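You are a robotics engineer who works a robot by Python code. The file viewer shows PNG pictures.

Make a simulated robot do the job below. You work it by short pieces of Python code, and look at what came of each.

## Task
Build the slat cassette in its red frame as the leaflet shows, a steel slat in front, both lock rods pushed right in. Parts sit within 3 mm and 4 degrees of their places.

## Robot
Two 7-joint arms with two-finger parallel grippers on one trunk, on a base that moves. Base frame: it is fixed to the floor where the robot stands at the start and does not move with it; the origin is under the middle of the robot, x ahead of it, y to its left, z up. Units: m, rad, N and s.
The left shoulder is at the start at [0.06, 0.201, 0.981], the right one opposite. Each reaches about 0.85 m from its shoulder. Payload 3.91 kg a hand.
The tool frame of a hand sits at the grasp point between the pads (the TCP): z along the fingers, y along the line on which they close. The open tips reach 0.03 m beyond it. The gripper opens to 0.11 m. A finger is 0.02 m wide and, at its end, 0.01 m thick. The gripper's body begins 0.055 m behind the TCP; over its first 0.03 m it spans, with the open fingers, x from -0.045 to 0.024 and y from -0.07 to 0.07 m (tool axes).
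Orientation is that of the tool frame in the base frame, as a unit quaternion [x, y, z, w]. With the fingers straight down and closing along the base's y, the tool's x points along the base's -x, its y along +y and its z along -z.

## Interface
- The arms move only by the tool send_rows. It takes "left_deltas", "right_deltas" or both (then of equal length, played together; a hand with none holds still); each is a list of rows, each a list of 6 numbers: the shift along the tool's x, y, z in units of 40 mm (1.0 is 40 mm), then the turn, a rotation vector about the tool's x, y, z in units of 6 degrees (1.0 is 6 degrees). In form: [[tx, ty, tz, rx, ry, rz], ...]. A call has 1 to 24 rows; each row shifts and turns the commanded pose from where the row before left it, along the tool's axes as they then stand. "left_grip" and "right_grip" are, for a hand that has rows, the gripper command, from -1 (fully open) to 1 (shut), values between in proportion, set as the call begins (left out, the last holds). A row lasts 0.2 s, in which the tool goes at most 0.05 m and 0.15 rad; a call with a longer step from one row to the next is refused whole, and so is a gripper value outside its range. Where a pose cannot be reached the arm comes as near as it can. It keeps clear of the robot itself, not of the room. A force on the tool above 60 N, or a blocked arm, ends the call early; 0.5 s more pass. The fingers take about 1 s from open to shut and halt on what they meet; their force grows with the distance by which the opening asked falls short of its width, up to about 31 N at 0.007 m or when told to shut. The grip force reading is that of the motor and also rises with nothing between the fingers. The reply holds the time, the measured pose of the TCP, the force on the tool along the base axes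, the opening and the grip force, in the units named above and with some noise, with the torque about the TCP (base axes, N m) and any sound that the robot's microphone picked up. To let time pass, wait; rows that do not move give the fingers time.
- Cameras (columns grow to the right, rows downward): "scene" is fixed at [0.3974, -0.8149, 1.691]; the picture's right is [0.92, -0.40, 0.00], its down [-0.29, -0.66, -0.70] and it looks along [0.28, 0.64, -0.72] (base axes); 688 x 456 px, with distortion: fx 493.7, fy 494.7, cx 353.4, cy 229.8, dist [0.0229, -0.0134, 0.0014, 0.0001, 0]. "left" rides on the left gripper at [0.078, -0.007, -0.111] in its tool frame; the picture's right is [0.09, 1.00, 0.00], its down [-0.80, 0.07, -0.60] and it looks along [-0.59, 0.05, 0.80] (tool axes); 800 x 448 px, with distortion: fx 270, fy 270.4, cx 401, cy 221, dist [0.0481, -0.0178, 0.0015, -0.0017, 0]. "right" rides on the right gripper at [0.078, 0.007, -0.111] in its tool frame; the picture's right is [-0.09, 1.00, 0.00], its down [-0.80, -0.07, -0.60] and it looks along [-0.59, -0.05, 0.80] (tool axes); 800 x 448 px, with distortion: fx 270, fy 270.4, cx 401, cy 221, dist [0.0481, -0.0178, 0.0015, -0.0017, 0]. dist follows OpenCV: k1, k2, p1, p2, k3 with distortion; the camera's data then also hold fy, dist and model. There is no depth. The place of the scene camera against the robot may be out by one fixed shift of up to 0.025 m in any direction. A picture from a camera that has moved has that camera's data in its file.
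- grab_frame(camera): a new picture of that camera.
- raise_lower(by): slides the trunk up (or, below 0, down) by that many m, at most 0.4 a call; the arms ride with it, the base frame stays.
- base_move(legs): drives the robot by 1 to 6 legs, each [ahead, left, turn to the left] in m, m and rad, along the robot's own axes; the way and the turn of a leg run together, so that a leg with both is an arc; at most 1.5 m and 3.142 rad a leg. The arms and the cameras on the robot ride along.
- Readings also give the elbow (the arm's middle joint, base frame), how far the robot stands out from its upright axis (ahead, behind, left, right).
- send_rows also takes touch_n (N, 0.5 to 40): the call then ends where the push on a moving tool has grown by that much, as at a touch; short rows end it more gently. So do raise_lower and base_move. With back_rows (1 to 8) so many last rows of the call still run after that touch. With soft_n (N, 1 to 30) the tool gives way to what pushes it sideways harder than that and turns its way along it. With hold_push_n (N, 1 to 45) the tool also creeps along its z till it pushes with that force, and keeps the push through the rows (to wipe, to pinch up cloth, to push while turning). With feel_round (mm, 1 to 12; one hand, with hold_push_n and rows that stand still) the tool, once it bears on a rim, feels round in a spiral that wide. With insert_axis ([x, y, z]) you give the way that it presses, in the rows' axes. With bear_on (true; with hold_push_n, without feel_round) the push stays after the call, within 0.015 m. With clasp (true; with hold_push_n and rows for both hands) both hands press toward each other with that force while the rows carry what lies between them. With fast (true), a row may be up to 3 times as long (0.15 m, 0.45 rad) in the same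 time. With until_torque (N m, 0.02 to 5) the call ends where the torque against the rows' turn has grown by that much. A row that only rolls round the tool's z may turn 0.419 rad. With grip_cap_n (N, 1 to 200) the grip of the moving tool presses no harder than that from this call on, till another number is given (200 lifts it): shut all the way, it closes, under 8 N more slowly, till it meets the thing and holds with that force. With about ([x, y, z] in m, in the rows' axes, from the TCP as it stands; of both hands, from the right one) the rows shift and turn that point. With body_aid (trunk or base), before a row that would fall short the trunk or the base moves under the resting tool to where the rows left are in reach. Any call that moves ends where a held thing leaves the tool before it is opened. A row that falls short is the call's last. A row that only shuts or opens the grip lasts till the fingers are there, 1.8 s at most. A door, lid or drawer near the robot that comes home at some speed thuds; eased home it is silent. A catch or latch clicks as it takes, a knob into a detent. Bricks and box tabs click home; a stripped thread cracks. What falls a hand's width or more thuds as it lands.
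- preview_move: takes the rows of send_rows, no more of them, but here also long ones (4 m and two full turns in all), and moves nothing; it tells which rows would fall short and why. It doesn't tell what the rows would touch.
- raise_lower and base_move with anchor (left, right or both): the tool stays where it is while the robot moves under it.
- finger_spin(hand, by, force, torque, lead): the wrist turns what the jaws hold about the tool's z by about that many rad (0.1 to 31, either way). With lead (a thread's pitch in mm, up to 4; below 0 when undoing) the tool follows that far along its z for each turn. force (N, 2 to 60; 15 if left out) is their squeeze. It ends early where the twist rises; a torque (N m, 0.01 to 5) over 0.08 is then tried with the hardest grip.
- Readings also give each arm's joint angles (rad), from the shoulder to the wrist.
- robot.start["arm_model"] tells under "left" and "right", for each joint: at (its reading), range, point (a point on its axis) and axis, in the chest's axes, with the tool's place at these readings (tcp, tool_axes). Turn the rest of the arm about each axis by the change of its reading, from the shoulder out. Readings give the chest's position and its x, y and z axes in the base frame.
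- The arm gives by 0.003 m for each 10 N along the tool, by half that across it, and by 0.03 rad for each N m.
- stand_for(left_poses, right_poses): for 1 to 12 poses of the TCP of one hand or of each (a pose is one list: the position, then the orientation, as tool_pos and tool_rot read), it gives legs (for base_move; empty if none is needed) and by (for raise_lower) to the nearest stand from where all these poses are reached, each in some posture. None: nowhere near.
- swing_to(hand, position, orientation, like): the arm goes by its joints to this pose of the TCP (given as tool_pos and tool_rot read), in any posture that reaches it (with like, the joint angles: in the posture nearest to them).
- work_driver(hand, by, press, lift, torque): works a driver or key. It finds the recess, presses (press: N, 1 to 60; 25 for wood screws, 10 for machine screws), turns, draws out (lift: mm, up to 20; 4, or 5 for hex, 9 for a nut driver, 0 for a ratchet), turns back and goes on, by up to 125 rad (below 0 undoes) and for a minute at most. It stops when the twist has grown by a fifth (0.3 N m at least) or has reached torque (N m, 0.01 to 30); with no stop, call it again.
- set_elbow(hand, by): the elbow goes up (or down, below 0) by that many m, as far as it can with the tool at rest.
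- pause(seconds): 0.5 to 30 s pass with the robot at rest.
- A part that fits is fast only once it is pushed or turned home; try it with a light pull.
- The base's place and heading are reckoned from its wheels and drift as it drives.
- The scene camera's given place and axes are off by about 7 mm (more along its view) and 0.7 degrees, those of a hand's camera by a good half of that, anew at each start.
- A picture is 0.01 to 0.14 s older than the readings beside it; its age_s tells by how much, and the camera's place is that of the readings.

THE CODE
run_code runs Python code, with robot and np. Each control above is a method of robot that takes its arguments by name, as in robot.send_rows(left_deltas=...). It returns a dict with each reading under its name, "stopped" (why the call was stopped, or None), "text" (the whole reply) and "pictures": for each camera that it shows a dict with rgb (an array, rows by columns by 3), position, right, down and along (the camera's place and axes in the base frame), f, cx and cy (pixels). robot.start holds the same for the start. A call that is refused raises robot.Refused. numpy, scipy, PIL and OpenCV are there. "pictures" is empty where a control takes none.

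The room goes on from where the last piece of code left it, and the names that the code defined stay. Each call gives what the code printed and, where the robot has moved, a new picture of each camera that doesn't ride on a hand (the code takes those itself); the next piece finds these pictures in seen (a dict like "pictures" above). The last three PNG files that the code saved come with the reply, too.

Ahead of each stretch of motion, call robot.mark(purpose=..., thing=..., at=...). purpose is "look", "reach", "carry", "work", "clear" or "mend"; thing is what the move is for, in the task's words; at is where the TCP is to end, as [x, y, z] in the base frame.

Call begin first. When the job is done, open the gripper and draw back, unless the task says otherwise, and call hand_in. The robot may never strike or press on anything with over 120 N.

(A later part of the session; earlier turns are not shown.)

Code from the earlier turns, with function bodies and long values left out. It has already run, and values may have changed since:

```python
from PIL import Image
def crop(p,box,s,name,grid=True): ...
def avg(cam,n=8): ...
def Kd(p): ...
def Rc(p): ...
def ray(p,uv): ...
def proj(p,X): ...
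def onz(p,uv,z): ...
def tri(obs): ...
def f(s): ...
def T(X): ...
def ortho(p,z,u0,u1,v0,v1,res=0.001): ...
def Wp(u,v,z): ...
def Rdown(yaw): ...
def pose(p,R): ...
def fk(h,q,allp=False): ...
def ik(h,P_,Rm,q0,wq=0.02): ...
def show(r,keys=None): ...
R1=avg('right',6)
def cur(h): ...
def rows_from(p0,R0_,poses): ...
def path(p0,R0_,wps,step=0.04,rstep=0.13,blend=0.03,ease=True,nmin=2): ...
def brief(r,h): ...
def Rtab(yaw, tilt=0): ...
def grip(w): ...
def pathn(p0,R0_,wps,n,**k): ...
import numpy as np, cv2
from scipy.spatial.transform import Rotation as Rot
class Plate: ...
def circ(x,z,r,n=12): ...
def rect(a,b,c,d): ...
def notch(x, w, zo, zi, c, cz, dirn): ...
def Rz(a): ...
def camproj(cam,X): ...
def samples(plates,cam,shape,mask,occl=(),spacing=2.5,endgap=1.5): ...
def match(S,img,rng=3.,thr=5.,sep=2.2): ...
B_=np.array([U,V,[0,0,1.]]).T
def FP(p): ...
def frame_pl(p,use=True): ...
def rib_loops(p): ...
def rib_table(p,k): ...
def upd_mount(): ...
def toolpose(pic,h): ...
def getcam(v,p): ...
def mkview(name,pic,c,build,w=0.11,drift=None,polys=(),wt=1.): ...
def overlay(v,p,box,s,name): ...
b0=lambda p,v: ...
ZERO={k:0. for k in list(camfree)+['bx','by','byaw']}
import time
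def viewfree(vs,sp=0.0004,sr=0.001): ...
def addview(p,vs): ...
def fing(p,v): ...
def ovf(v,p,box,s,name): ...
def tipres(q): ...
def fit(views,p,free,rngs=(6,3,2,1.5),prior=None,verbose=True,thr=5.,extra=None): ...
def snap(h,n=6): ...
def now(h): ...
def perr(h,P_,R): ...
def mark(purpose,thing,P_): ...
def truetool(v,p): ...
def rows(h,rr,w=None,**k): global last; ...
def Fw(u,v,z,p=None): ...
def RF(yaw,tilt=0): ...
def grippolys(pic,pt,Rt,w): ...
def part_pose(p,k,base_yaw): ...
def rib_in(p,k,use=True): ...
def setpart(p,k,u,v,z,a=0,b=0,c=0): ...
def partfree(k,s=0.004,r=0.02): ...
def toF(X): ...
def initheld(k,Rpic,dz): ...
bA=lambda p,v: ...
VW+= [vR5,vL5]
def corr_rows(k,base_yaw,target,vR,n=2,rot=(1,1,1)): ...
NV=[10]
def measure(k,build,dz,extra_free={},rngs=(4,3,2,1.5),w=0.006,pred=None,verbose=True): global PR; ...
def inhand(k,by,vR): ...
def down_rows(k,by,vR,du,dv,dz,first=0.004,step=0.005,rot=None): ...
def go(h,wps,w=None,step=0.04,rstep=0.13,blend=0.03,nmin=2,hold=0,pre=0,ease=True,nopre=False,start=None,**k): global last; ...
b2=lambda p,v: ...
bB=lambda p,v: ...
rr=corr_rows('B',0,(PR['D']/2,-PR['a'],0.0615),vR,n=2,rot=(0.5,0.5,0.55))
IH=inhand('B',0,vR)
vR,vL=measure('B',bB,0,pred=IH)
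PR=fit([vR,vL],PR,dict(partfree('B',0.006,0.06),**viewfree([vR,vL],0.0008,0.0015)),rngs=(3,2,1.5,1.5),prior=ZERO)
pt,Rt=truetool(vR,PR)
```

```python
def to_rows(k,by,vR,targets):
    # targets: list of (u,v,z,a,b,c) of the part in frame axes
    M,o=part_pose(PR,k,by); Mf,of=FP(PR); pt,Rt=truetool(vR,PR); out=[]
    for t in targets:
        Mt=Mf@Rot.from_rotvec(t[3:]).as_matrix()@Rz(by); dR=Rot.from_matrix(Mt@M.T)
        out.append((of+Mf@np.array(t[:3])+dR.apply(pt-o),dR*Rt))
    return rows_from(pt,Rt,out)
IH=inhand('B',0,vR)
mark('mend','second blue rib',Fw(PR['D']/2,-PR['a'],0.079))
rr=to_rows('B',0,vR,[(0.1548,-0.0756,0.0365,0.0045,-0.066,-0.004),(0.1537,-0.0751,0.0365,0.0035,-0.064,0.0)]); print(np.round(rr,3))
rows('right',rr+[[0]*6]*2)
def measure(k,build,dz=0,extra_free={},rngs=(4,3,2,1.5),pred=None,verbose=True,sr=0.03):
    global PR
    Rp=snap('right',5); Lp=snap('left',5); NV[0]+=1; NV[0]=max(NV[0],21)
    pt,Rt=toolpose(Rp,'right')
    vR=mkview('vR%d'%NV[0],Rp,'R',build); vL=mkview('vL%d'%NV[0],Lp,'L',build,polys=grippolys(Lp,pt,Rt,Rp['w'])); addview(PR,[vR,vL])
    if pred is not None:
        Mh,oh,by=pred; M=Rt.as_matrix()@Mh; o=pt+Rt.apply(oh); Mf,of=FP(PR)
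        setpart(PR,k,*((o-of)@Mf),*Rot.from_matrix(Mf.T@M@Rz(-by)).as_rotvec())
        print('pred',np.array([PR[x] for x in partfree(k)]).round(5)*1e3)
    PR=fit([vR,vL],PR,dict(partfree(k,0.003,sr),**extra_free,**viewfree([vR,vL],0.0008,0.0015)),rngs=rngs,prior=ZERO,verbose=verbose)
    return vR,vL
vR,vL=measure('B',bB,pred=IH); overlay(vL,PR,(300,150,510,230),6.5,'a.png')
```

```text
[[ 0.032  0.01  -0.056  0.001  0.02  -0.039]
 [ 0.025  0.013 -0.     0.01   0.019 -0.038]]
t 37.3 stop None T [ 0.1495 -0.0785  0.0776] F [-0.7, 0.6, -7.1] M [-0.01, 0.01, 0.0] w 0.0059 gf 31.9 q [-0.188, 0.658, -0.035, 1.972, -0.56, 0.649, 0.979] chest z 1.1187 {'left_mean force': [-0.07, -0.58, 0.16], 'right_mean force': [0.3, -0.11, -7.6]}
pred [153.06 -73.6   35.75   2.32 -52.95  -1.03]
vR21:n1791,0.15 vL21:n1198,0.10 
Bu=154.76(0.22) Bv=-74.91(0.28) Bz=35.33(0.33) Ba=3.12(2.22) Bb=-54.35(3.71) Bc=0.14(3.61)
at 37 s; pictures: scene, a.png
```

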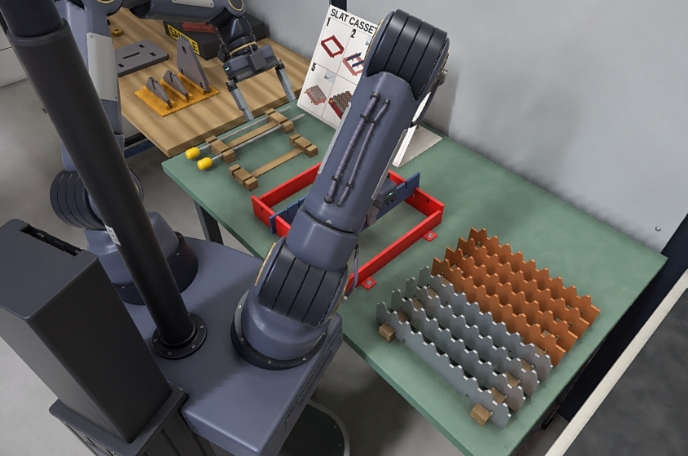

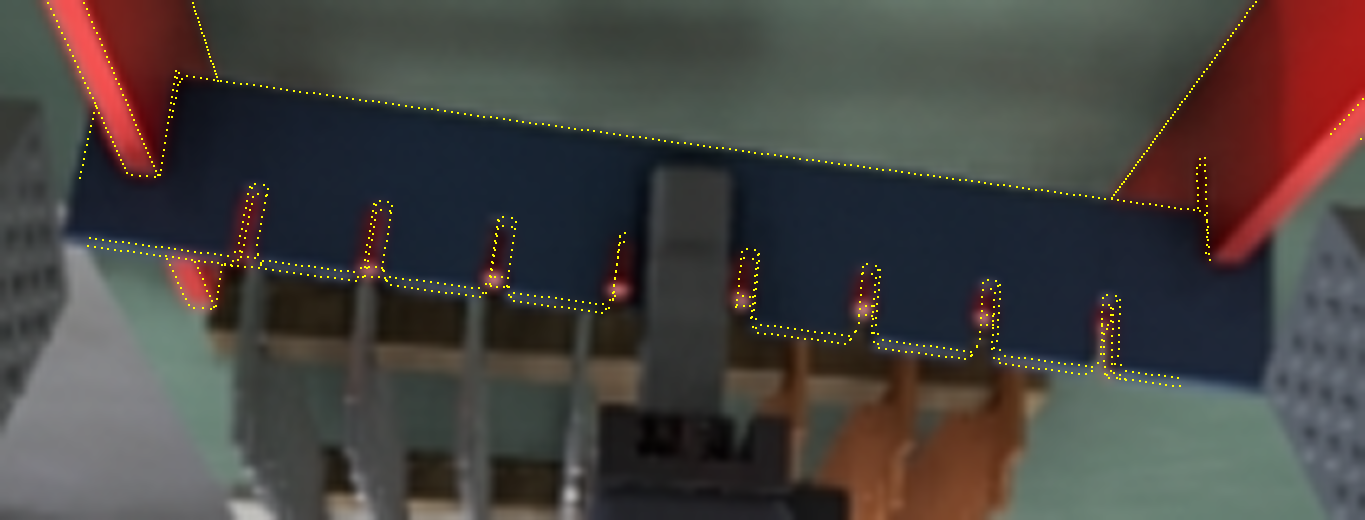

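```python
IH=inhand('B',0,vR)
tg=[(0.1542,-0.075,0.0353-0.0082*f-0.001*f,0.002,-0.054*(1-f),0.0) for f in (0.25,0.5,0.75,1)]+[(0.154,-0.075,z,0.001,0,0) for z in (0.022,0.018,0.014,0.010,0.0065,0.0045)]
mark('carry','second blue rib',Fw(PR['D']/2,-PR['a'],0.052))
rows('right',to_rows('B',0,vR,tg),touch_n=13)
vR,vL=measure('B',bB,pred=IH); overlay(vL,PR,(255,0,595,240),4,'a.png')
```

```text
t 39.6 stop None T [ 0.153  -0.0782  0.0521] F [5.2, -0.1, 3.5] M [-0.15, 0.35, 0.05] w 0.0059 gf 30.8 q [-0.141, 0.74, -0.026, 1.932, -0.538, 0.634, 0.937] chest z 1.119 {}
pred [154.37 -74.73   9.88   1.65  -2.15  -2.94]
vR22:n1571,0.21 vL22:n1206,0.10 
Bu=154.87(0.22) Bv=-74.78(0.23) Bz=9.02(0.33) Ba=4.30(2.10) Bb=-0.16(3.73) Bc=-0.90(3.20)
at 40 s; pictures: scene, a.png
```

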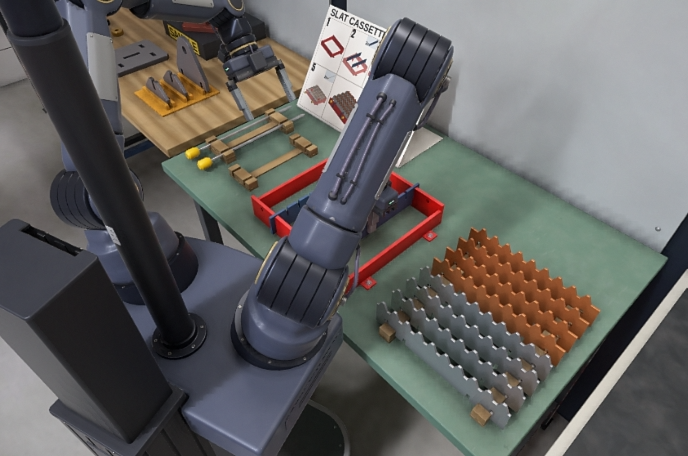

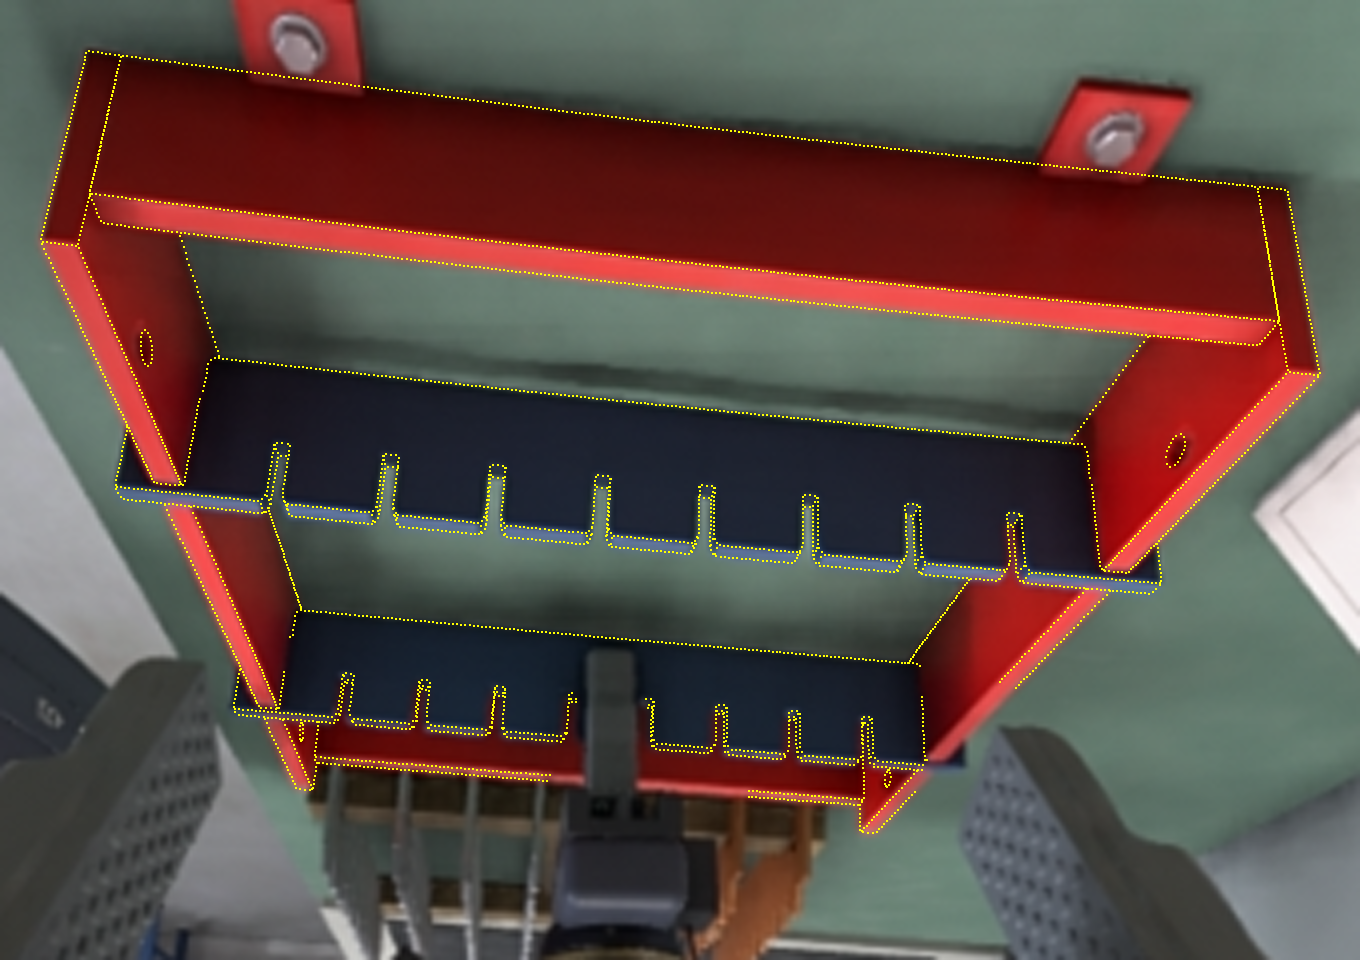

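```python
vS=[v for v in VW if v['c']=='S'][0]
def planeview(v,u,v0,v1,z0,z1,res=0.00025):
    vv=np.arange(v1,v0,-res); zz=np.arange(z1,z0,-res); Z,Y=np.meshgrid(zz,vv,indexing='ij'); M,o=FP(PR)
    X=o+np.stack([np.full_like(Y,u),Y,Z],-1).reshape(-1,3)@M.T
    m=camproj(getcam(v,PR),X).reshape(Y.shape+(2,)).astype(np.float32); im=cv2.remap(v['pic']['rgb'],m[...,0],m[...,1],cv2.INTER_CUBIC)
    for y in np.arange(np.ceil(v0*50)/50,v1,0.02): x=int((v1-y)/res); cv2.line(im,(x,0),(x,8),(255,255,0)); cv2.putText(im,'%d'%round(y*1e3),(x-14,20),0,0.38,(255,255,0))
    for z in np.arange(np.ceil(z0*100)/100,z1,0.01): y=int((z1-z)/res); cv2.line(im,(0,y),(8,y),(255,255,0)); cv2.putText(im,'%d'%round(z*1e3),(10,y+4),0,0.38,(255,255,0))
    return im
def rayv(v,uv):
    cam=getcam(v,PR); q=dict(v['pic']); q['position']=cam[0]; q['right'],q['down'],q['along']=cam[1].T; return q
def triv(obs):
    X,e=tri([(rayv(v,0),uv) for v,uv in obs]); return (toF(X)*1e3).round(1),e
vR2,vR3,vR1=VW[5],VW[7],VW[3]; vL0=VW[0]
# last copper slat, left end corners
print(triv([(vR2,(501.5,71)),(vR3,(620,148.3))]),triv([(vR2,(481,62)),(vR3,(552.7,110.7))]),triv([(vR2,(505,38)),(vR3,(642,93))]))
print('steel1 tooth',triv([(vS,(383,302.2)),(vL0,(147.3,244))]),triv([(vS,(504.3,403.7)),(vL0,(29,272))]),triv([(vS,(377.7,303.2)),(vL0,(160,237))]))
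Image.fromarray(np.vstack([planeview(vS,0.010,-0.57,-0.22,-0.01,0.09),planeview(vS,0.314,-0.57,-0.22,-0.01,0.09),planeview(VW[1],0.010,-0.57,-0.22,-0.01,0.09)])).save('a.png')
crop(R1,(200,0,430,170),6,'b.png')
```

```text
(array([ 295.3, -250. ,   57.6]), [array([-0.1,  0.2]), array([ 0.3, -0.3])]) (array([ 296.4, -249.7,    3.3]), [array([-0.1,  0.1]), array([ 0.1, -0.1])]) (array([ 295.5, -269. ,   57.4]), [array([ 0.1, -0.2]), array([-0.2,  0.3])])
steel1 tooth (array([   2.3, -264.9,   74.2]), [array([-0.1,  0.1]), array([0.1, 0.2])]) (array([   2.6, -534.6,   74.3]), [array([-0.3,  0.4]), array([0.2, 0.4])]) (array([   2.3, -252.2,   58.4]), [array([ 0., -0.]), array([-0., -0.])])
at 40 s; pictures: a.png, b.png
```

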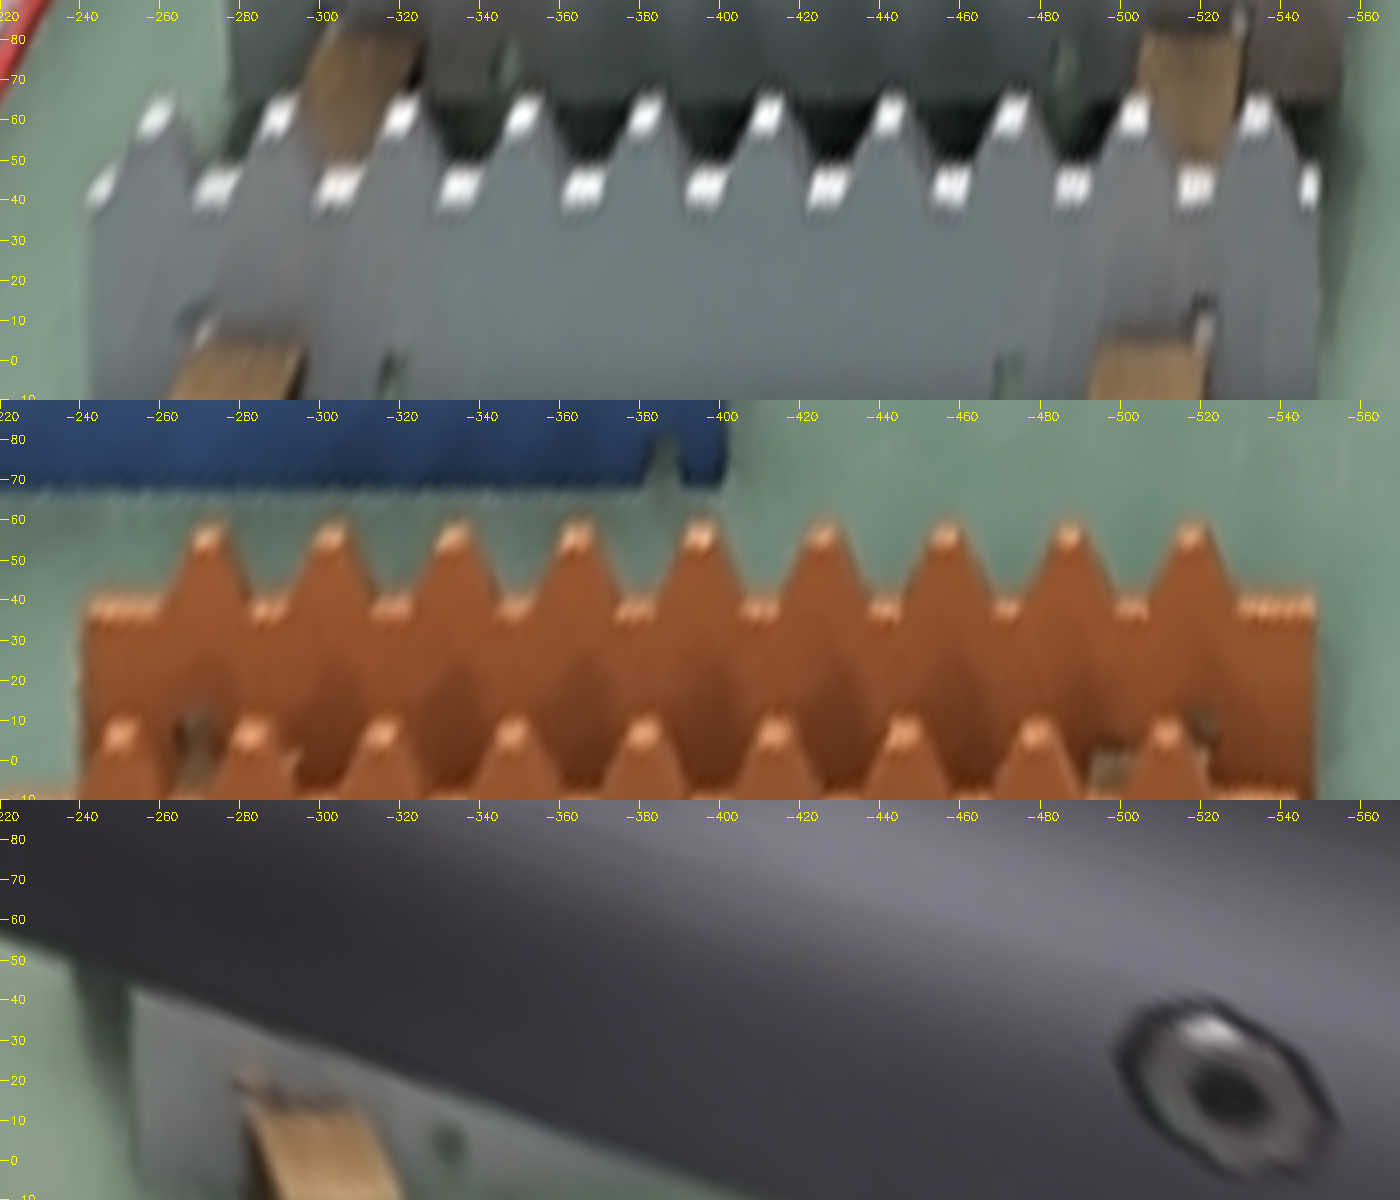

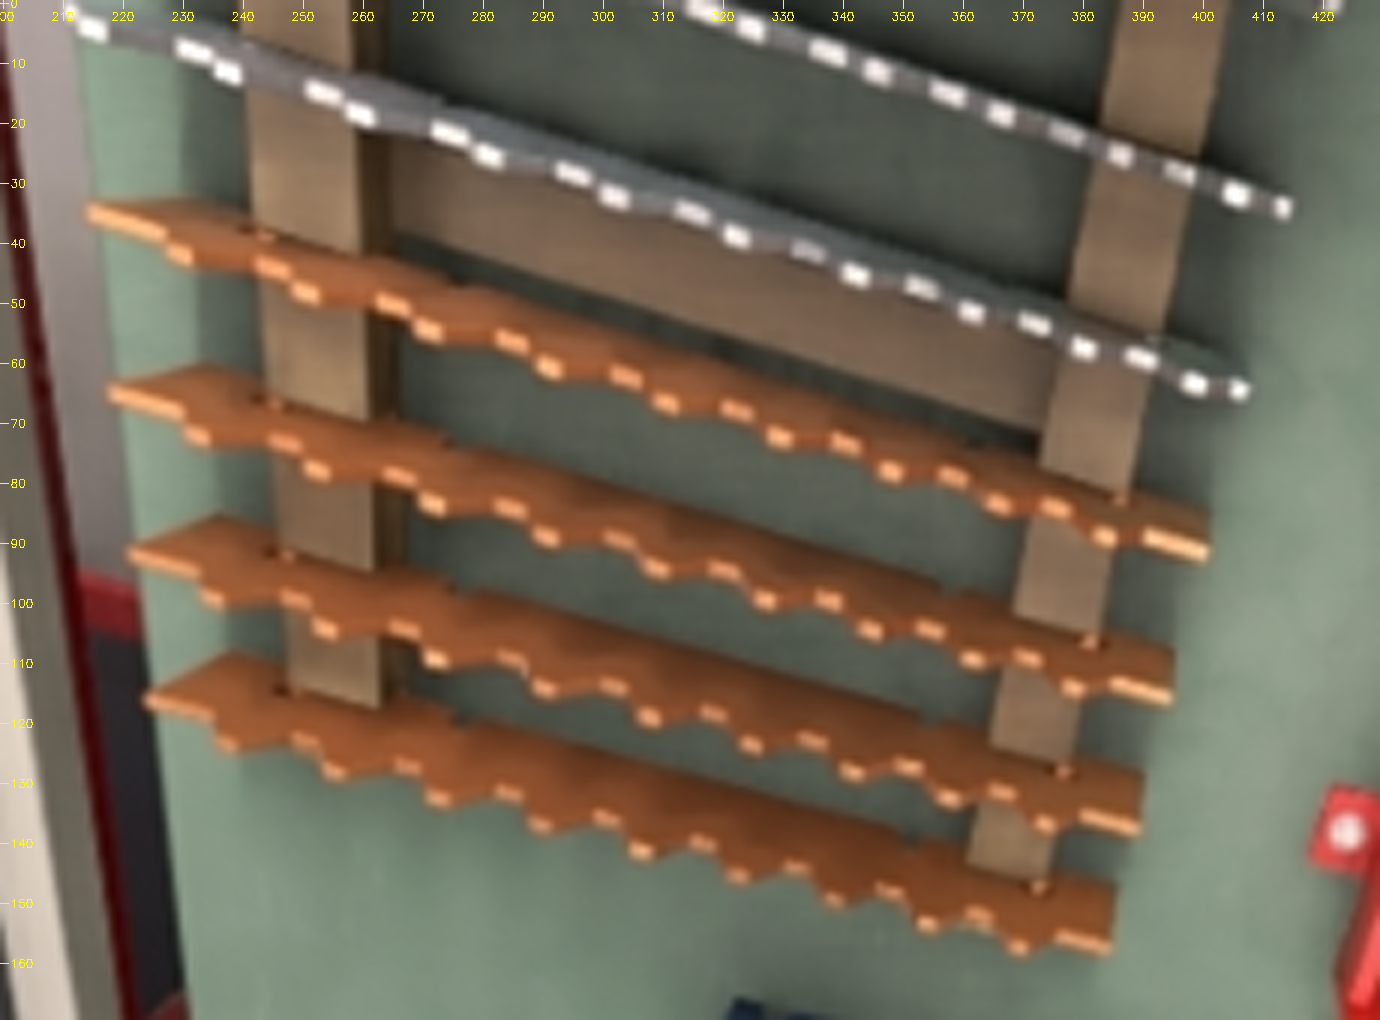

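```python
PR.update(Ls=0.300,tl=0.004,hb=0.054,ht=0.071,tb=0.022,tt=0.005,qw=0.007,qd=0.016,qc=0.0015,qcz=0.003,qz=0.024,qr=0.0045,kz=0.0033,kv=-0.400,ky=0.,ku=0.0023,kp=0.042)
def slat_loops(p,steel):
    L=p['Ls']; ol=[(-L/2,0)]+notch(-p['a'],p['qw'],0,p['qd'],p['qc'],p['qcz'],1)+notch(p['a'],p['qw'],0,p['qd'],p['qc'],p['qcz'],1)+[(L/2,0),(L/2,p['hb'])]
    for x in (np.arange(4.5,-5,-1) if steel else np.arange(4,-5,-1))*0.03:
        ol+=[(x+p['tb']/2,p['hb']),(x+p['tt']/2,p['ht']),(x-p['tt']/2,p['ht']),(x-p['tb']/2,p['hb'])]
    return [ol+[(-L/2,p['hb'])],circ(p['b'],p['qz'],p['qr'],8),circ(-p['b'],p['qz'],p['qr'],8)]
def slat_in(p,i,use=True):
    M,o=part_pose(p,'s%d'%i,np.pi/2); return Plate('s%d'%i,slat_loops(p,i<4),p['tl'],M,o,use)
def rack_pl(p):
    M,o=FP(p); return [Plate('rail',[rect(-0.02,0.318,0,0.024)],0.026,M,o+M[:,1]*(p['kv']+s*0.11),False) for s in (1,-1)]
for i in range(8): setpart(PR,'s%d'%i,0.0023+0.042*i,-0.400,0.0033)
bS=lambda p,v: frame_pl(p)+[slat_in(p,i) for i in range(8)]+rack_pl(p)+v['ribs'](p)
def clone(v,build,**k): w=dict(v); w['build']=build; w.update(k); return w
rt=lambda p:[rib_table(p,'r1'),rib_table(p,'r2')]
VS=[clone(v,bS,ribs=rt) for v in (vS,vR1,vR2,vR3,VW[2],VW[0],VW[4])]+[clone(vR,bS,ribs=lambda p:[rib_in(p,'A'),rib_in(p,'B')])]
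FS=dict(Ls=.002,tl=.0007,hb=.002,ht=.002,tb=.002,tt=.001)
for i in range(8): FS.update({'s%du'%i:.002,'s%dv'%i:.002,'s%dc'%i:.005,'s%da'%i:.001,'s%db'%i:.015,'s%dz'%i:.0007})
t0=time.time(); PR=fit(VS,PR,FS,rngs=(2.5,1.5)); print(time.time()-t0)
overlay(VS[0],PR,(365,210,615,440),5,'a.png'); overlay(VS[3],PR,(500,0,800,200),4.5,'b.png'); overlay(VS[-1],PR,(0,0,330,330),3.5,'c.png')
```

```text
vS0:n929,0.09 vR1:n1391,0.13 vR2:n1813,0.11 vR3:n1629,0.14 vL1:n1409,0.15 vL0:n359,0.16 vL2:n1033,0.11 vR22:n2503,0.21 
Ls=299.76(0.14) tl=3.98(0.04) hb=54.03(0.16) ht=71.27(0.19) tb=22.19(0.15) tt=5.74(0.14) s0u=4.29(0.47) s0v=-398.21(0.86) s0c=-5.05(2.46) s0a=-0.04(1.00) s0b=7.94(8.62) s0z=3.41(0.65) s1u=45.06(0.54) s1v=-400.72(0.63) s1c=0.90(3.25) s1a=-0.00(1.00) s1b=-6.86(11.97) s1z=3.53(0.65) s2u=86.36(0.35) s2v=-400.25(0.23) s2c=0.12(2.22) s2a=-0.03(1.00) s2b=1.61(5.31) s2z=3.48(0.66) s3u=128.58(0.16) s3v=-400.45(0.19) s3c=-0.12(0.95) s3a=0.26(0.98) s3b=-5.49(3.16) s3z=4.17(0.35) s4u=170.66(0.15) s4v=-400.11(0.12) s4c=0.95(0.92) s4a=0.06(0.95) s4b=-8.08(2.38) s4z=4.59(0.21) s5u=212.48(0.18) s5v=-400.05(0.10) s5c=1.11(1.00) s5a=0.19(0.95) s5b=-5.13(2.65) s5z=4.43(0.21) s6u=254.44(0.21) s6v=-400.07(0.09) s6c=1.51(1.19) s6a=0.05(0.92) s6b=-5.14(3.37) s6z=4.24(0.21) s7u=296.48(0.20) s7v=-399.94(0.06) s7c=4.20(1.21) s7a=0.25(0.89) s7b=-0.91(2.58) s7z=3.95(0.22)
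31.007361888885498
at 40 s; pictures: a.png, b.png, c.png
```

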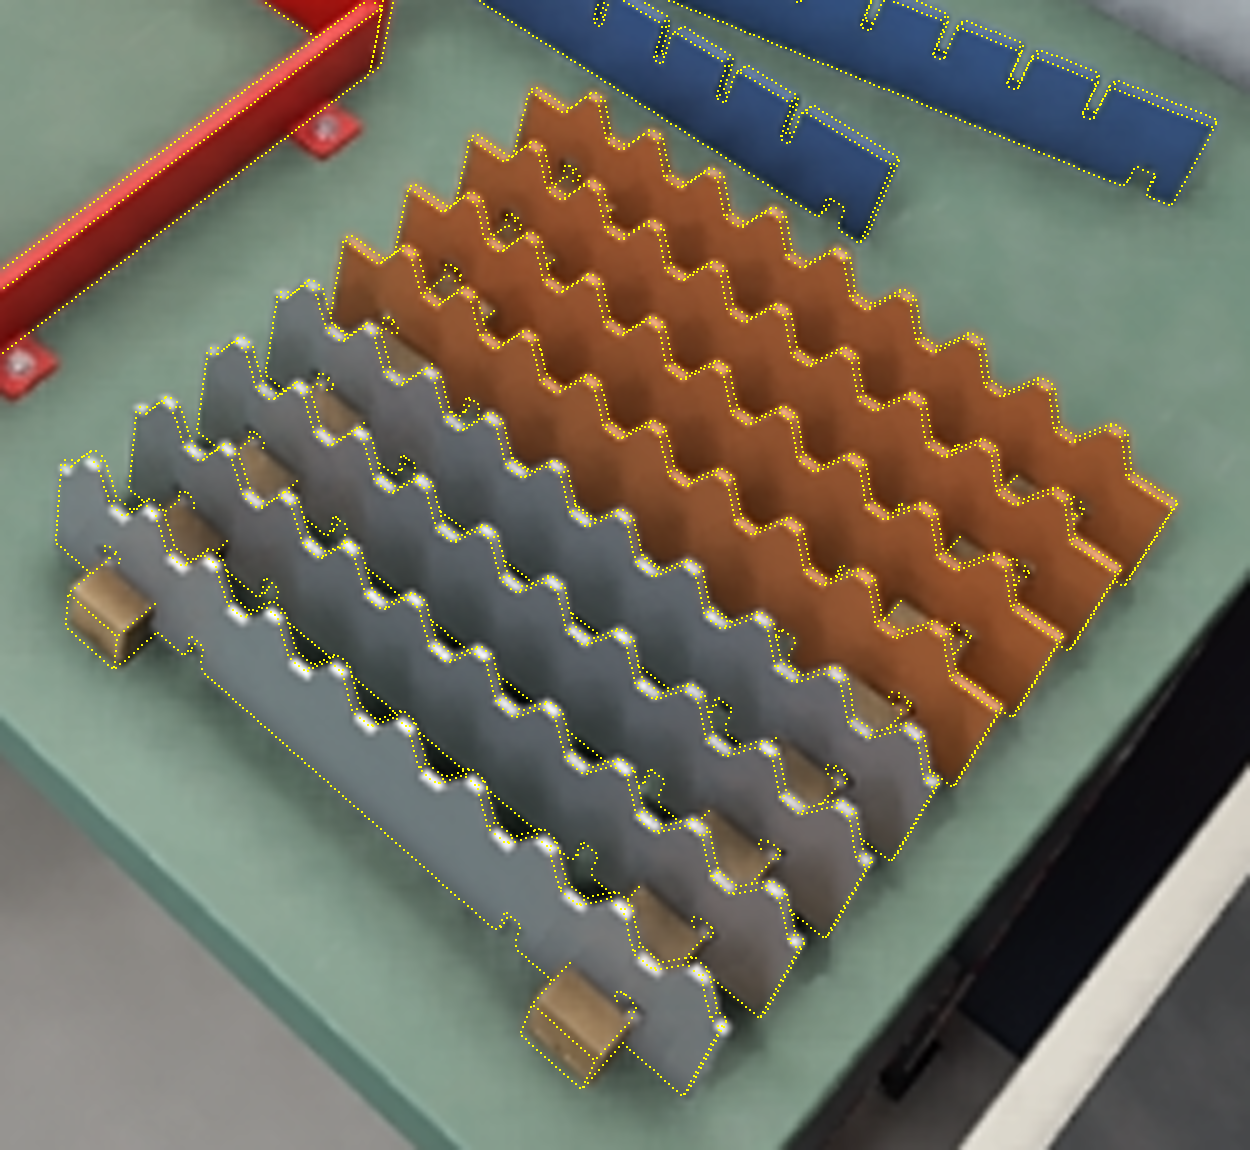

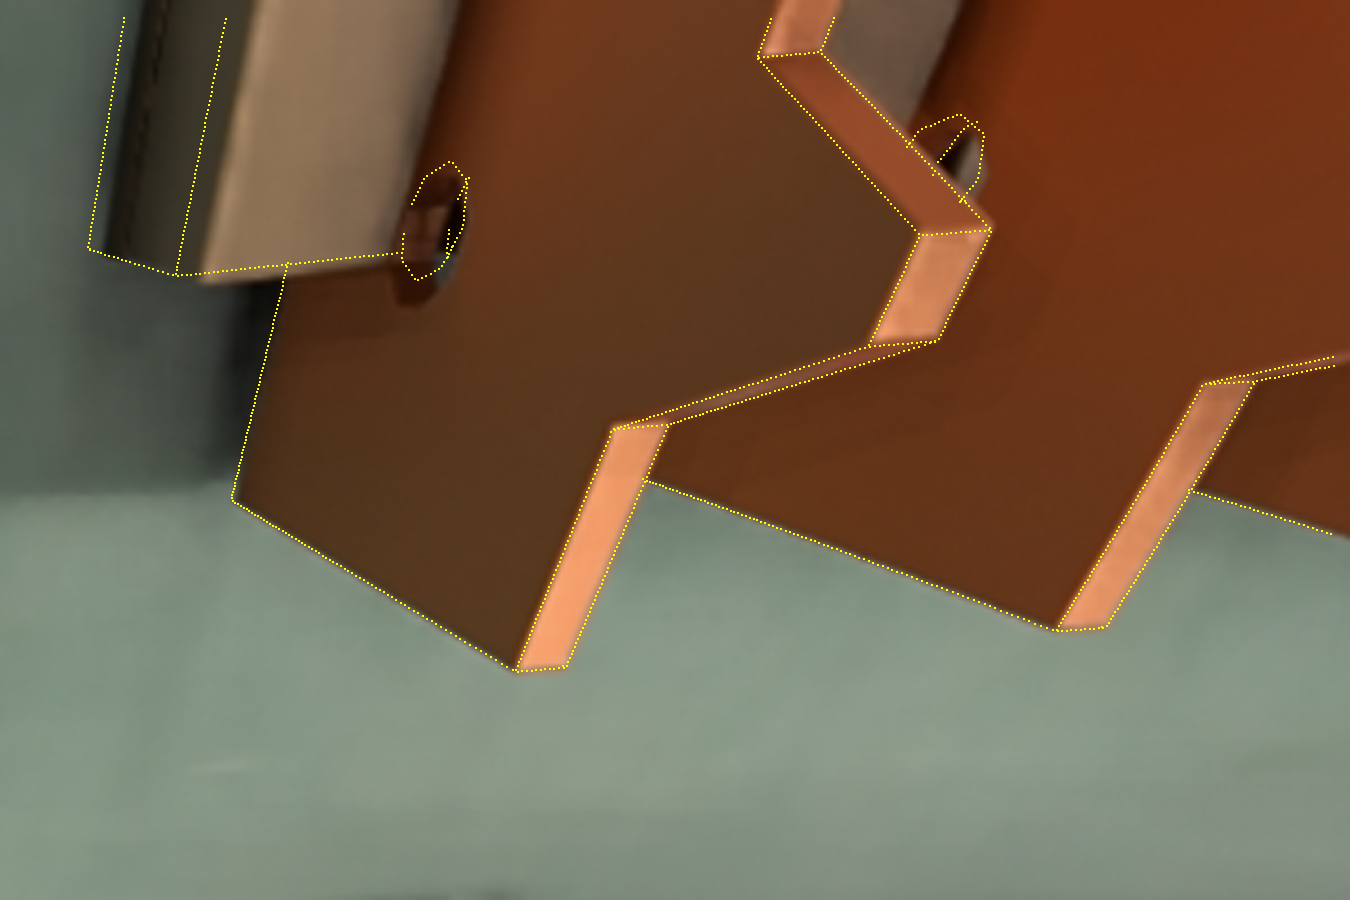

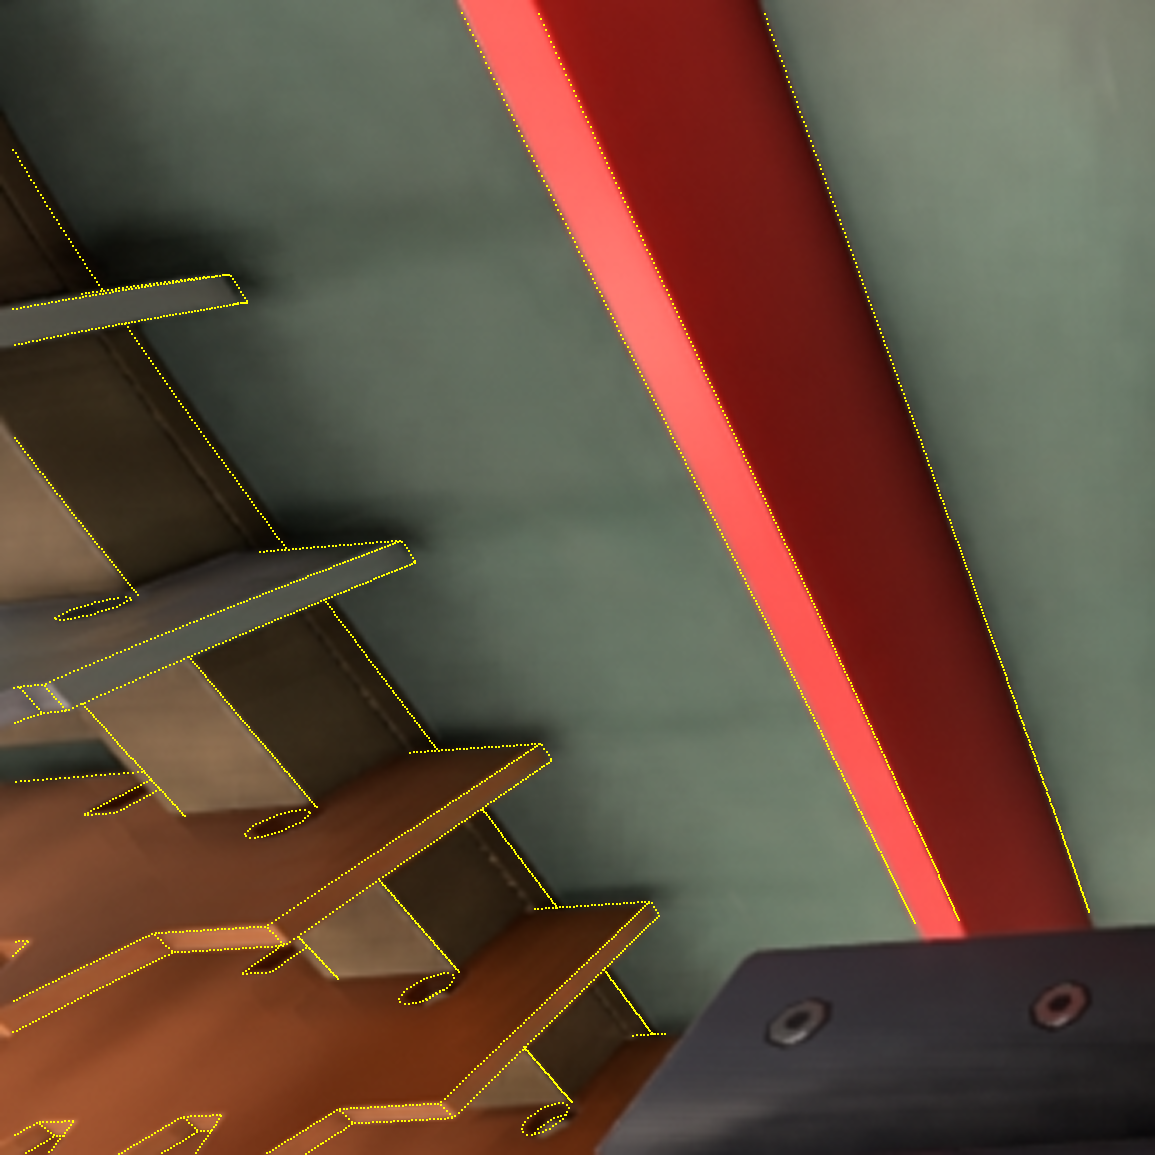

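```python
PR.update(b=0.122,qz=0.0235,qr=0.0048)
for i in range(8): setpart(PR,'s%d'%i,0.0025+0.042*i,-0.4001,0.004)
pt,Rt=truetool(vR,PR)
mark('clear','second blue rib',pt+[0,0,0.07])
rows('right',[[0]*6],w=0.020)
mark('reach','steel slat',Fw(0.0025,-0.4001,0.058))
go('right',[(pt+[0,0,0.078],Rt),(Fw(0.1025,-0.400,0.128),RF(90))],step=0.042,rstep=0.135,blend=0.02,start=(pt,Rt))
last=robot.base_move(legs=[[-0.0941,0.0338,0.0]],anchor='left'); brief(last,'right'); brief(last,'left'); print(last['robot x, y, heading'])
Rp=snap('right'); Lp=snap('left')
def world(p,v): return frame_pl(p)+[rib_in(p,'A'),rib_in(p,'B')]+[slat_in(p,i) for i in range(8)]+rack_pl(p)
vR=mkview('vR30',Rp,'R',world); vL=mkview('vL30',Lp,'L',world); addview(PR,[vR,vL])
overlay(vR,PR,(0,0,800,300),1.8,'a.png');overlay(vL,PR,(255,0,595,260),4,'b.png')
```

```text
t 40.9 stop None T [ 0.1528 -0.0777  0.0522] F [0.1, 0.2, 0.1] M [0.02, -0.01, -0.01] w 0.0202 gf 0.0 q [-0.143, 0.742, -0.028, 1.929, -0.536, 0.639, 0.937] chest z 1.1188 {'left_mean force': [0.38, -0.25, 0.05], 'right_mean force': [0.52, -0.23, -1.13]}
t 44.3 stop None T [ 0.1    -0.4031  0.1222] F [0.3, 0.0, -0.9] M [-0.01, 0.03, 0.04] w 0.0202 gf 0.1 q [0.775, 0.115, -0.016, 2.15, -0.403, 0.663, -1.717] chest z 1.119 {}
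 rows 15 err [-2.43 -0.27 -2.85] [-0.5  4.1 -3. ]
t 47.0 stop None T [-0.0014 -0.404   0.1228] F [-1.2, 0.0, 0.0] M [0.0, 0.01, -0.01] w 0.0202 gf 0.1 q [0.775, 0.115, -0.014, 2.15, -0.405, 0.665, -1.723] chest z 1.119 {}
t 47.0 stop None T [0.1302 0.2374 0.228 ] F [-0.1, 0.1, 0.1] M [0.01, 0.02, -0.01] w 0.1101 gf 0.1 q [0.023, 0.941, 0.091, 0.85, 0.175, 1.548, -1.861] chest z 1.119 {}
[0.2249, -0.2943, 0.684]
at 47 s; pictures: scene, a.png, b.png
```

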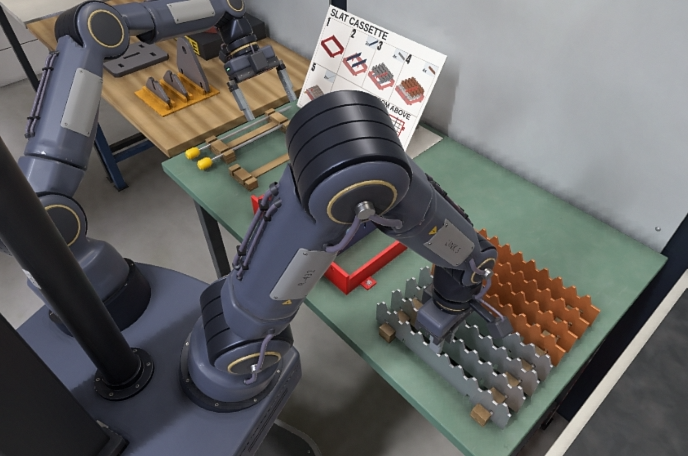

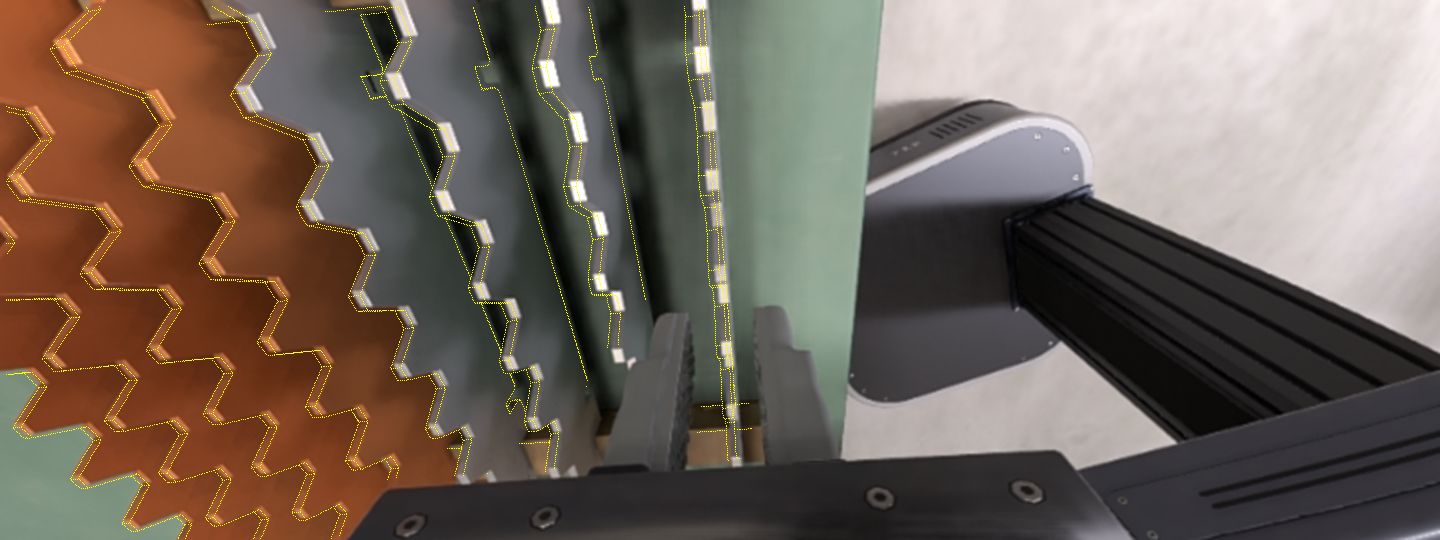

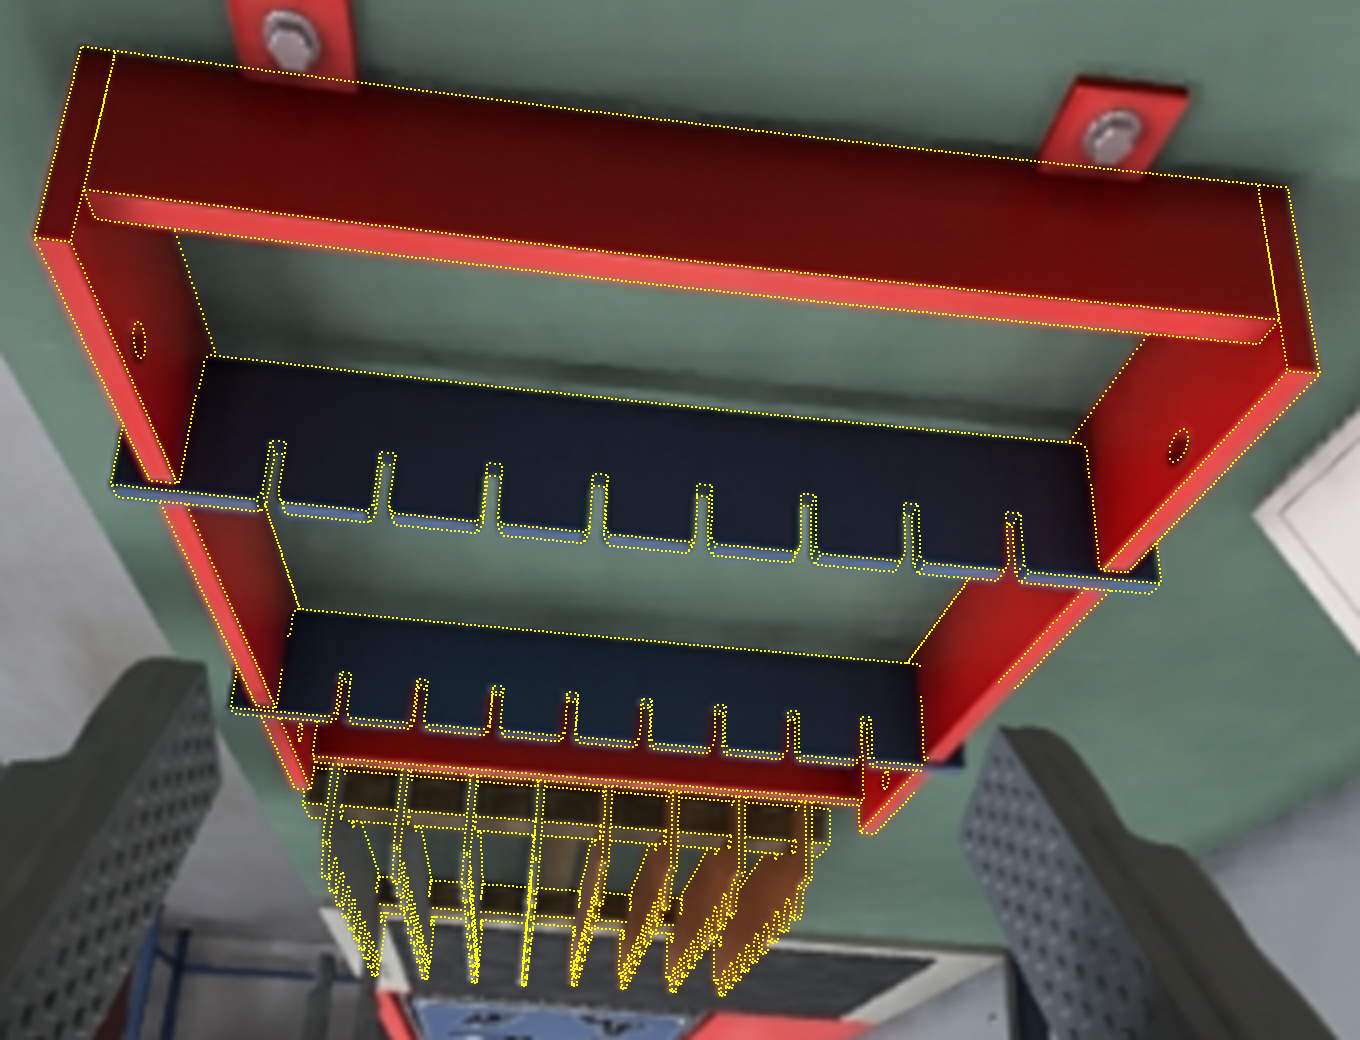

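```python
PR=fit([vR,vL],PR,viewfree([vR,vL],0.001,0.002),rngs=(3,2),prior=ZERO)
FS={}
for i in range(8): FS.update({'s%du'%i:.0005,'s%dv'%i:.0005,'s%dc'%i:.003,'s%db'%i:.01})
PR=fit([vR,vL],PR,dict(FS,**partfree('B',0.001,0.005),**viewfree([vR,vL],0.001,0.002)),rngs=(2,1.5),prior=ZERO)
for v in (vR,vL): print(v['name'],np.array([PR[v['name']+'_%d'%k] for k in range(6)])*1e3)
pt,Rt=truetool(vR,PR); print(toF(pt),(Rt*RF(90).inv()).as_rotvec()@B_)
overlay(vR,PR,(200,0,500,280),4,'a.png')
```

```text
vR30:n1815,0.26 vL30:n1261,0.12 

vR30:n1811,0.19 vL30:n1259,0.11 
s0u=2.30(0.37) s0v=-400.13(0.25) s0c=-0.12(1.84) s0b=-4.57(5.96) s1u=44.30(0.24) s1v=-400.13(0.23) s1c=-0.74(1.71) s1b=-4.01(2.44) s2u=86.49(0.23) s2v=-400.12(0.20) s2c=-0.78(1.38) s2b=-5.85(2.36) s3u=128.66(0.23) s3v=-400.12(0.19) s3c=-0.59(1.43) s3b=-6.68(2.46) s4u=170.40(0.36) s4v=-400.11(0.19) s4c=0.70(1.78) s4b=-1.70(5.86) s5u=212.54(0.37) s5v=-400.12(0.20) s5c=0.36(1.76) s5b=-2.23(6.01) s6u=254.47(0.39) s6v=-400.16(0.25) s6c=-0.88(2.02) s6b=-2.98(6.73) s7u=296.36(0.41) s7v=-400.21(0.26) s7c=-0.91(2.22) s7b=-5.31(7.05) Bu=154.17(0.54) Bv=-74.75(0.84) Bz=9.11(0.54) Ba=4.24(4.99) Bb=-0.05(3.27) Bc=-0.70(4.41)
vR30 [ 1.0905  1.6144 -0.0741  1.0616 -0.9971  1.6358]
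vL30 [-0.1247  0.0826 -0.2203  0.5702 -1.2389  0.2384]
[ 0.0025 -0.4002  0.1235] [-0.0005  0.0049  0.0049]
at 47 s; pictures: a.png
```

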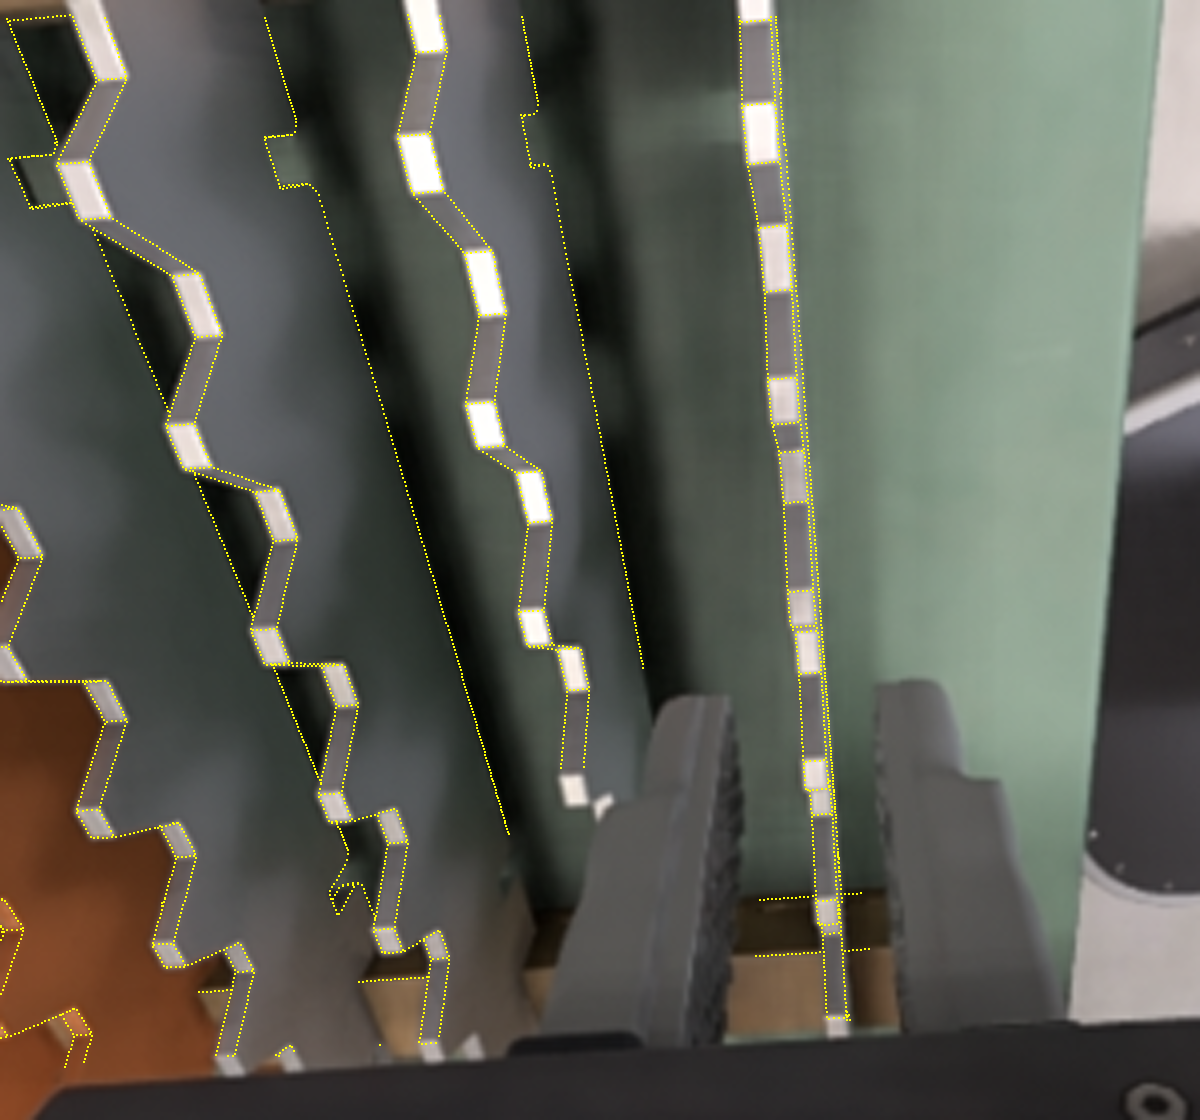

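```python
NAME=lambda i:('steel slat' if i<4 else 'copper slat')
DZ=0.054
def grasp_pose(i):
    M,o=part_pose(PR,'s%d'%i,np.pi/2); return o+M[:,2]*DZ, RF(90)
def rackworld(ids): return lambda p,v: [slat_in(p,i) for i in ids]+rack_pl(p)
def at_slat(i):
    global PR,vR
    Rp=snap('right',5); NV[0]=max(NV[0]+1,40); vR=mkview('vR%d'%NV[0],Rp,'R',rackworld(range(i,min(i+4,8)))); addview(PR,[vR])
    for k in range(3): PR[vR['name']+'_%d'%k]=OFF[k]; ZERO[vR['name']+'_%d'%k]=OFF[k]
    PR=fit([vR],PR,viewfree([vR],0.0012,0.002),rngs=(5,3,2),prior=ZERO,verbose=[])
    pt,Rt=truetool(vR,PR); M,o=part_pose(PR,'s%d'%i,np.pi/2); d=Rt.inv().apply(o+M[:,2]*DZ-pt); e=(Rt.inv()*RF(90)).as_rotvec()
    print('view off',np.array([PR[vR['name']+'_%d'%k] for k in range(6)])*1e3,'slat in tool',d*1e3,'rot to go',e*1e3)
    return d,e
OFF=np.array([0.0008,0.001,0.])
G,RG=grasp_pose(0); mark('reach','steel slat',G)
go('right',[(G,RG)],step=0.03,hold=1,start=(pt,Rt))
d,e=at_slat(0); overlay(vR,PR,(150,0,550,280),3.3,'a.png')
```

```text
t 48.1 stop None T [-0.0015 -0.404   0.0579] F [0.2, -0.3, 0.1] M [-0.03, -0.02, 0.0] w 0.0202 gf 0.1 q [0.784, 0.314, -0.072, 2.169, -0.506, 0.442, -1.641] chest z 1.119 {}
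 rows 5 err [-1.05 -1.44  0.51] [-1.   5.7  4. ]
view off [ 0.6066  0.5664 -0.8017 -0.7023 -0.8287  0.6445] slat in tool [-1.2077 -0.2822 -0.3614] rot to go [ 5.1212 -1.9078  4.667 ]
at 48 s; pictures: scene, a.png
```

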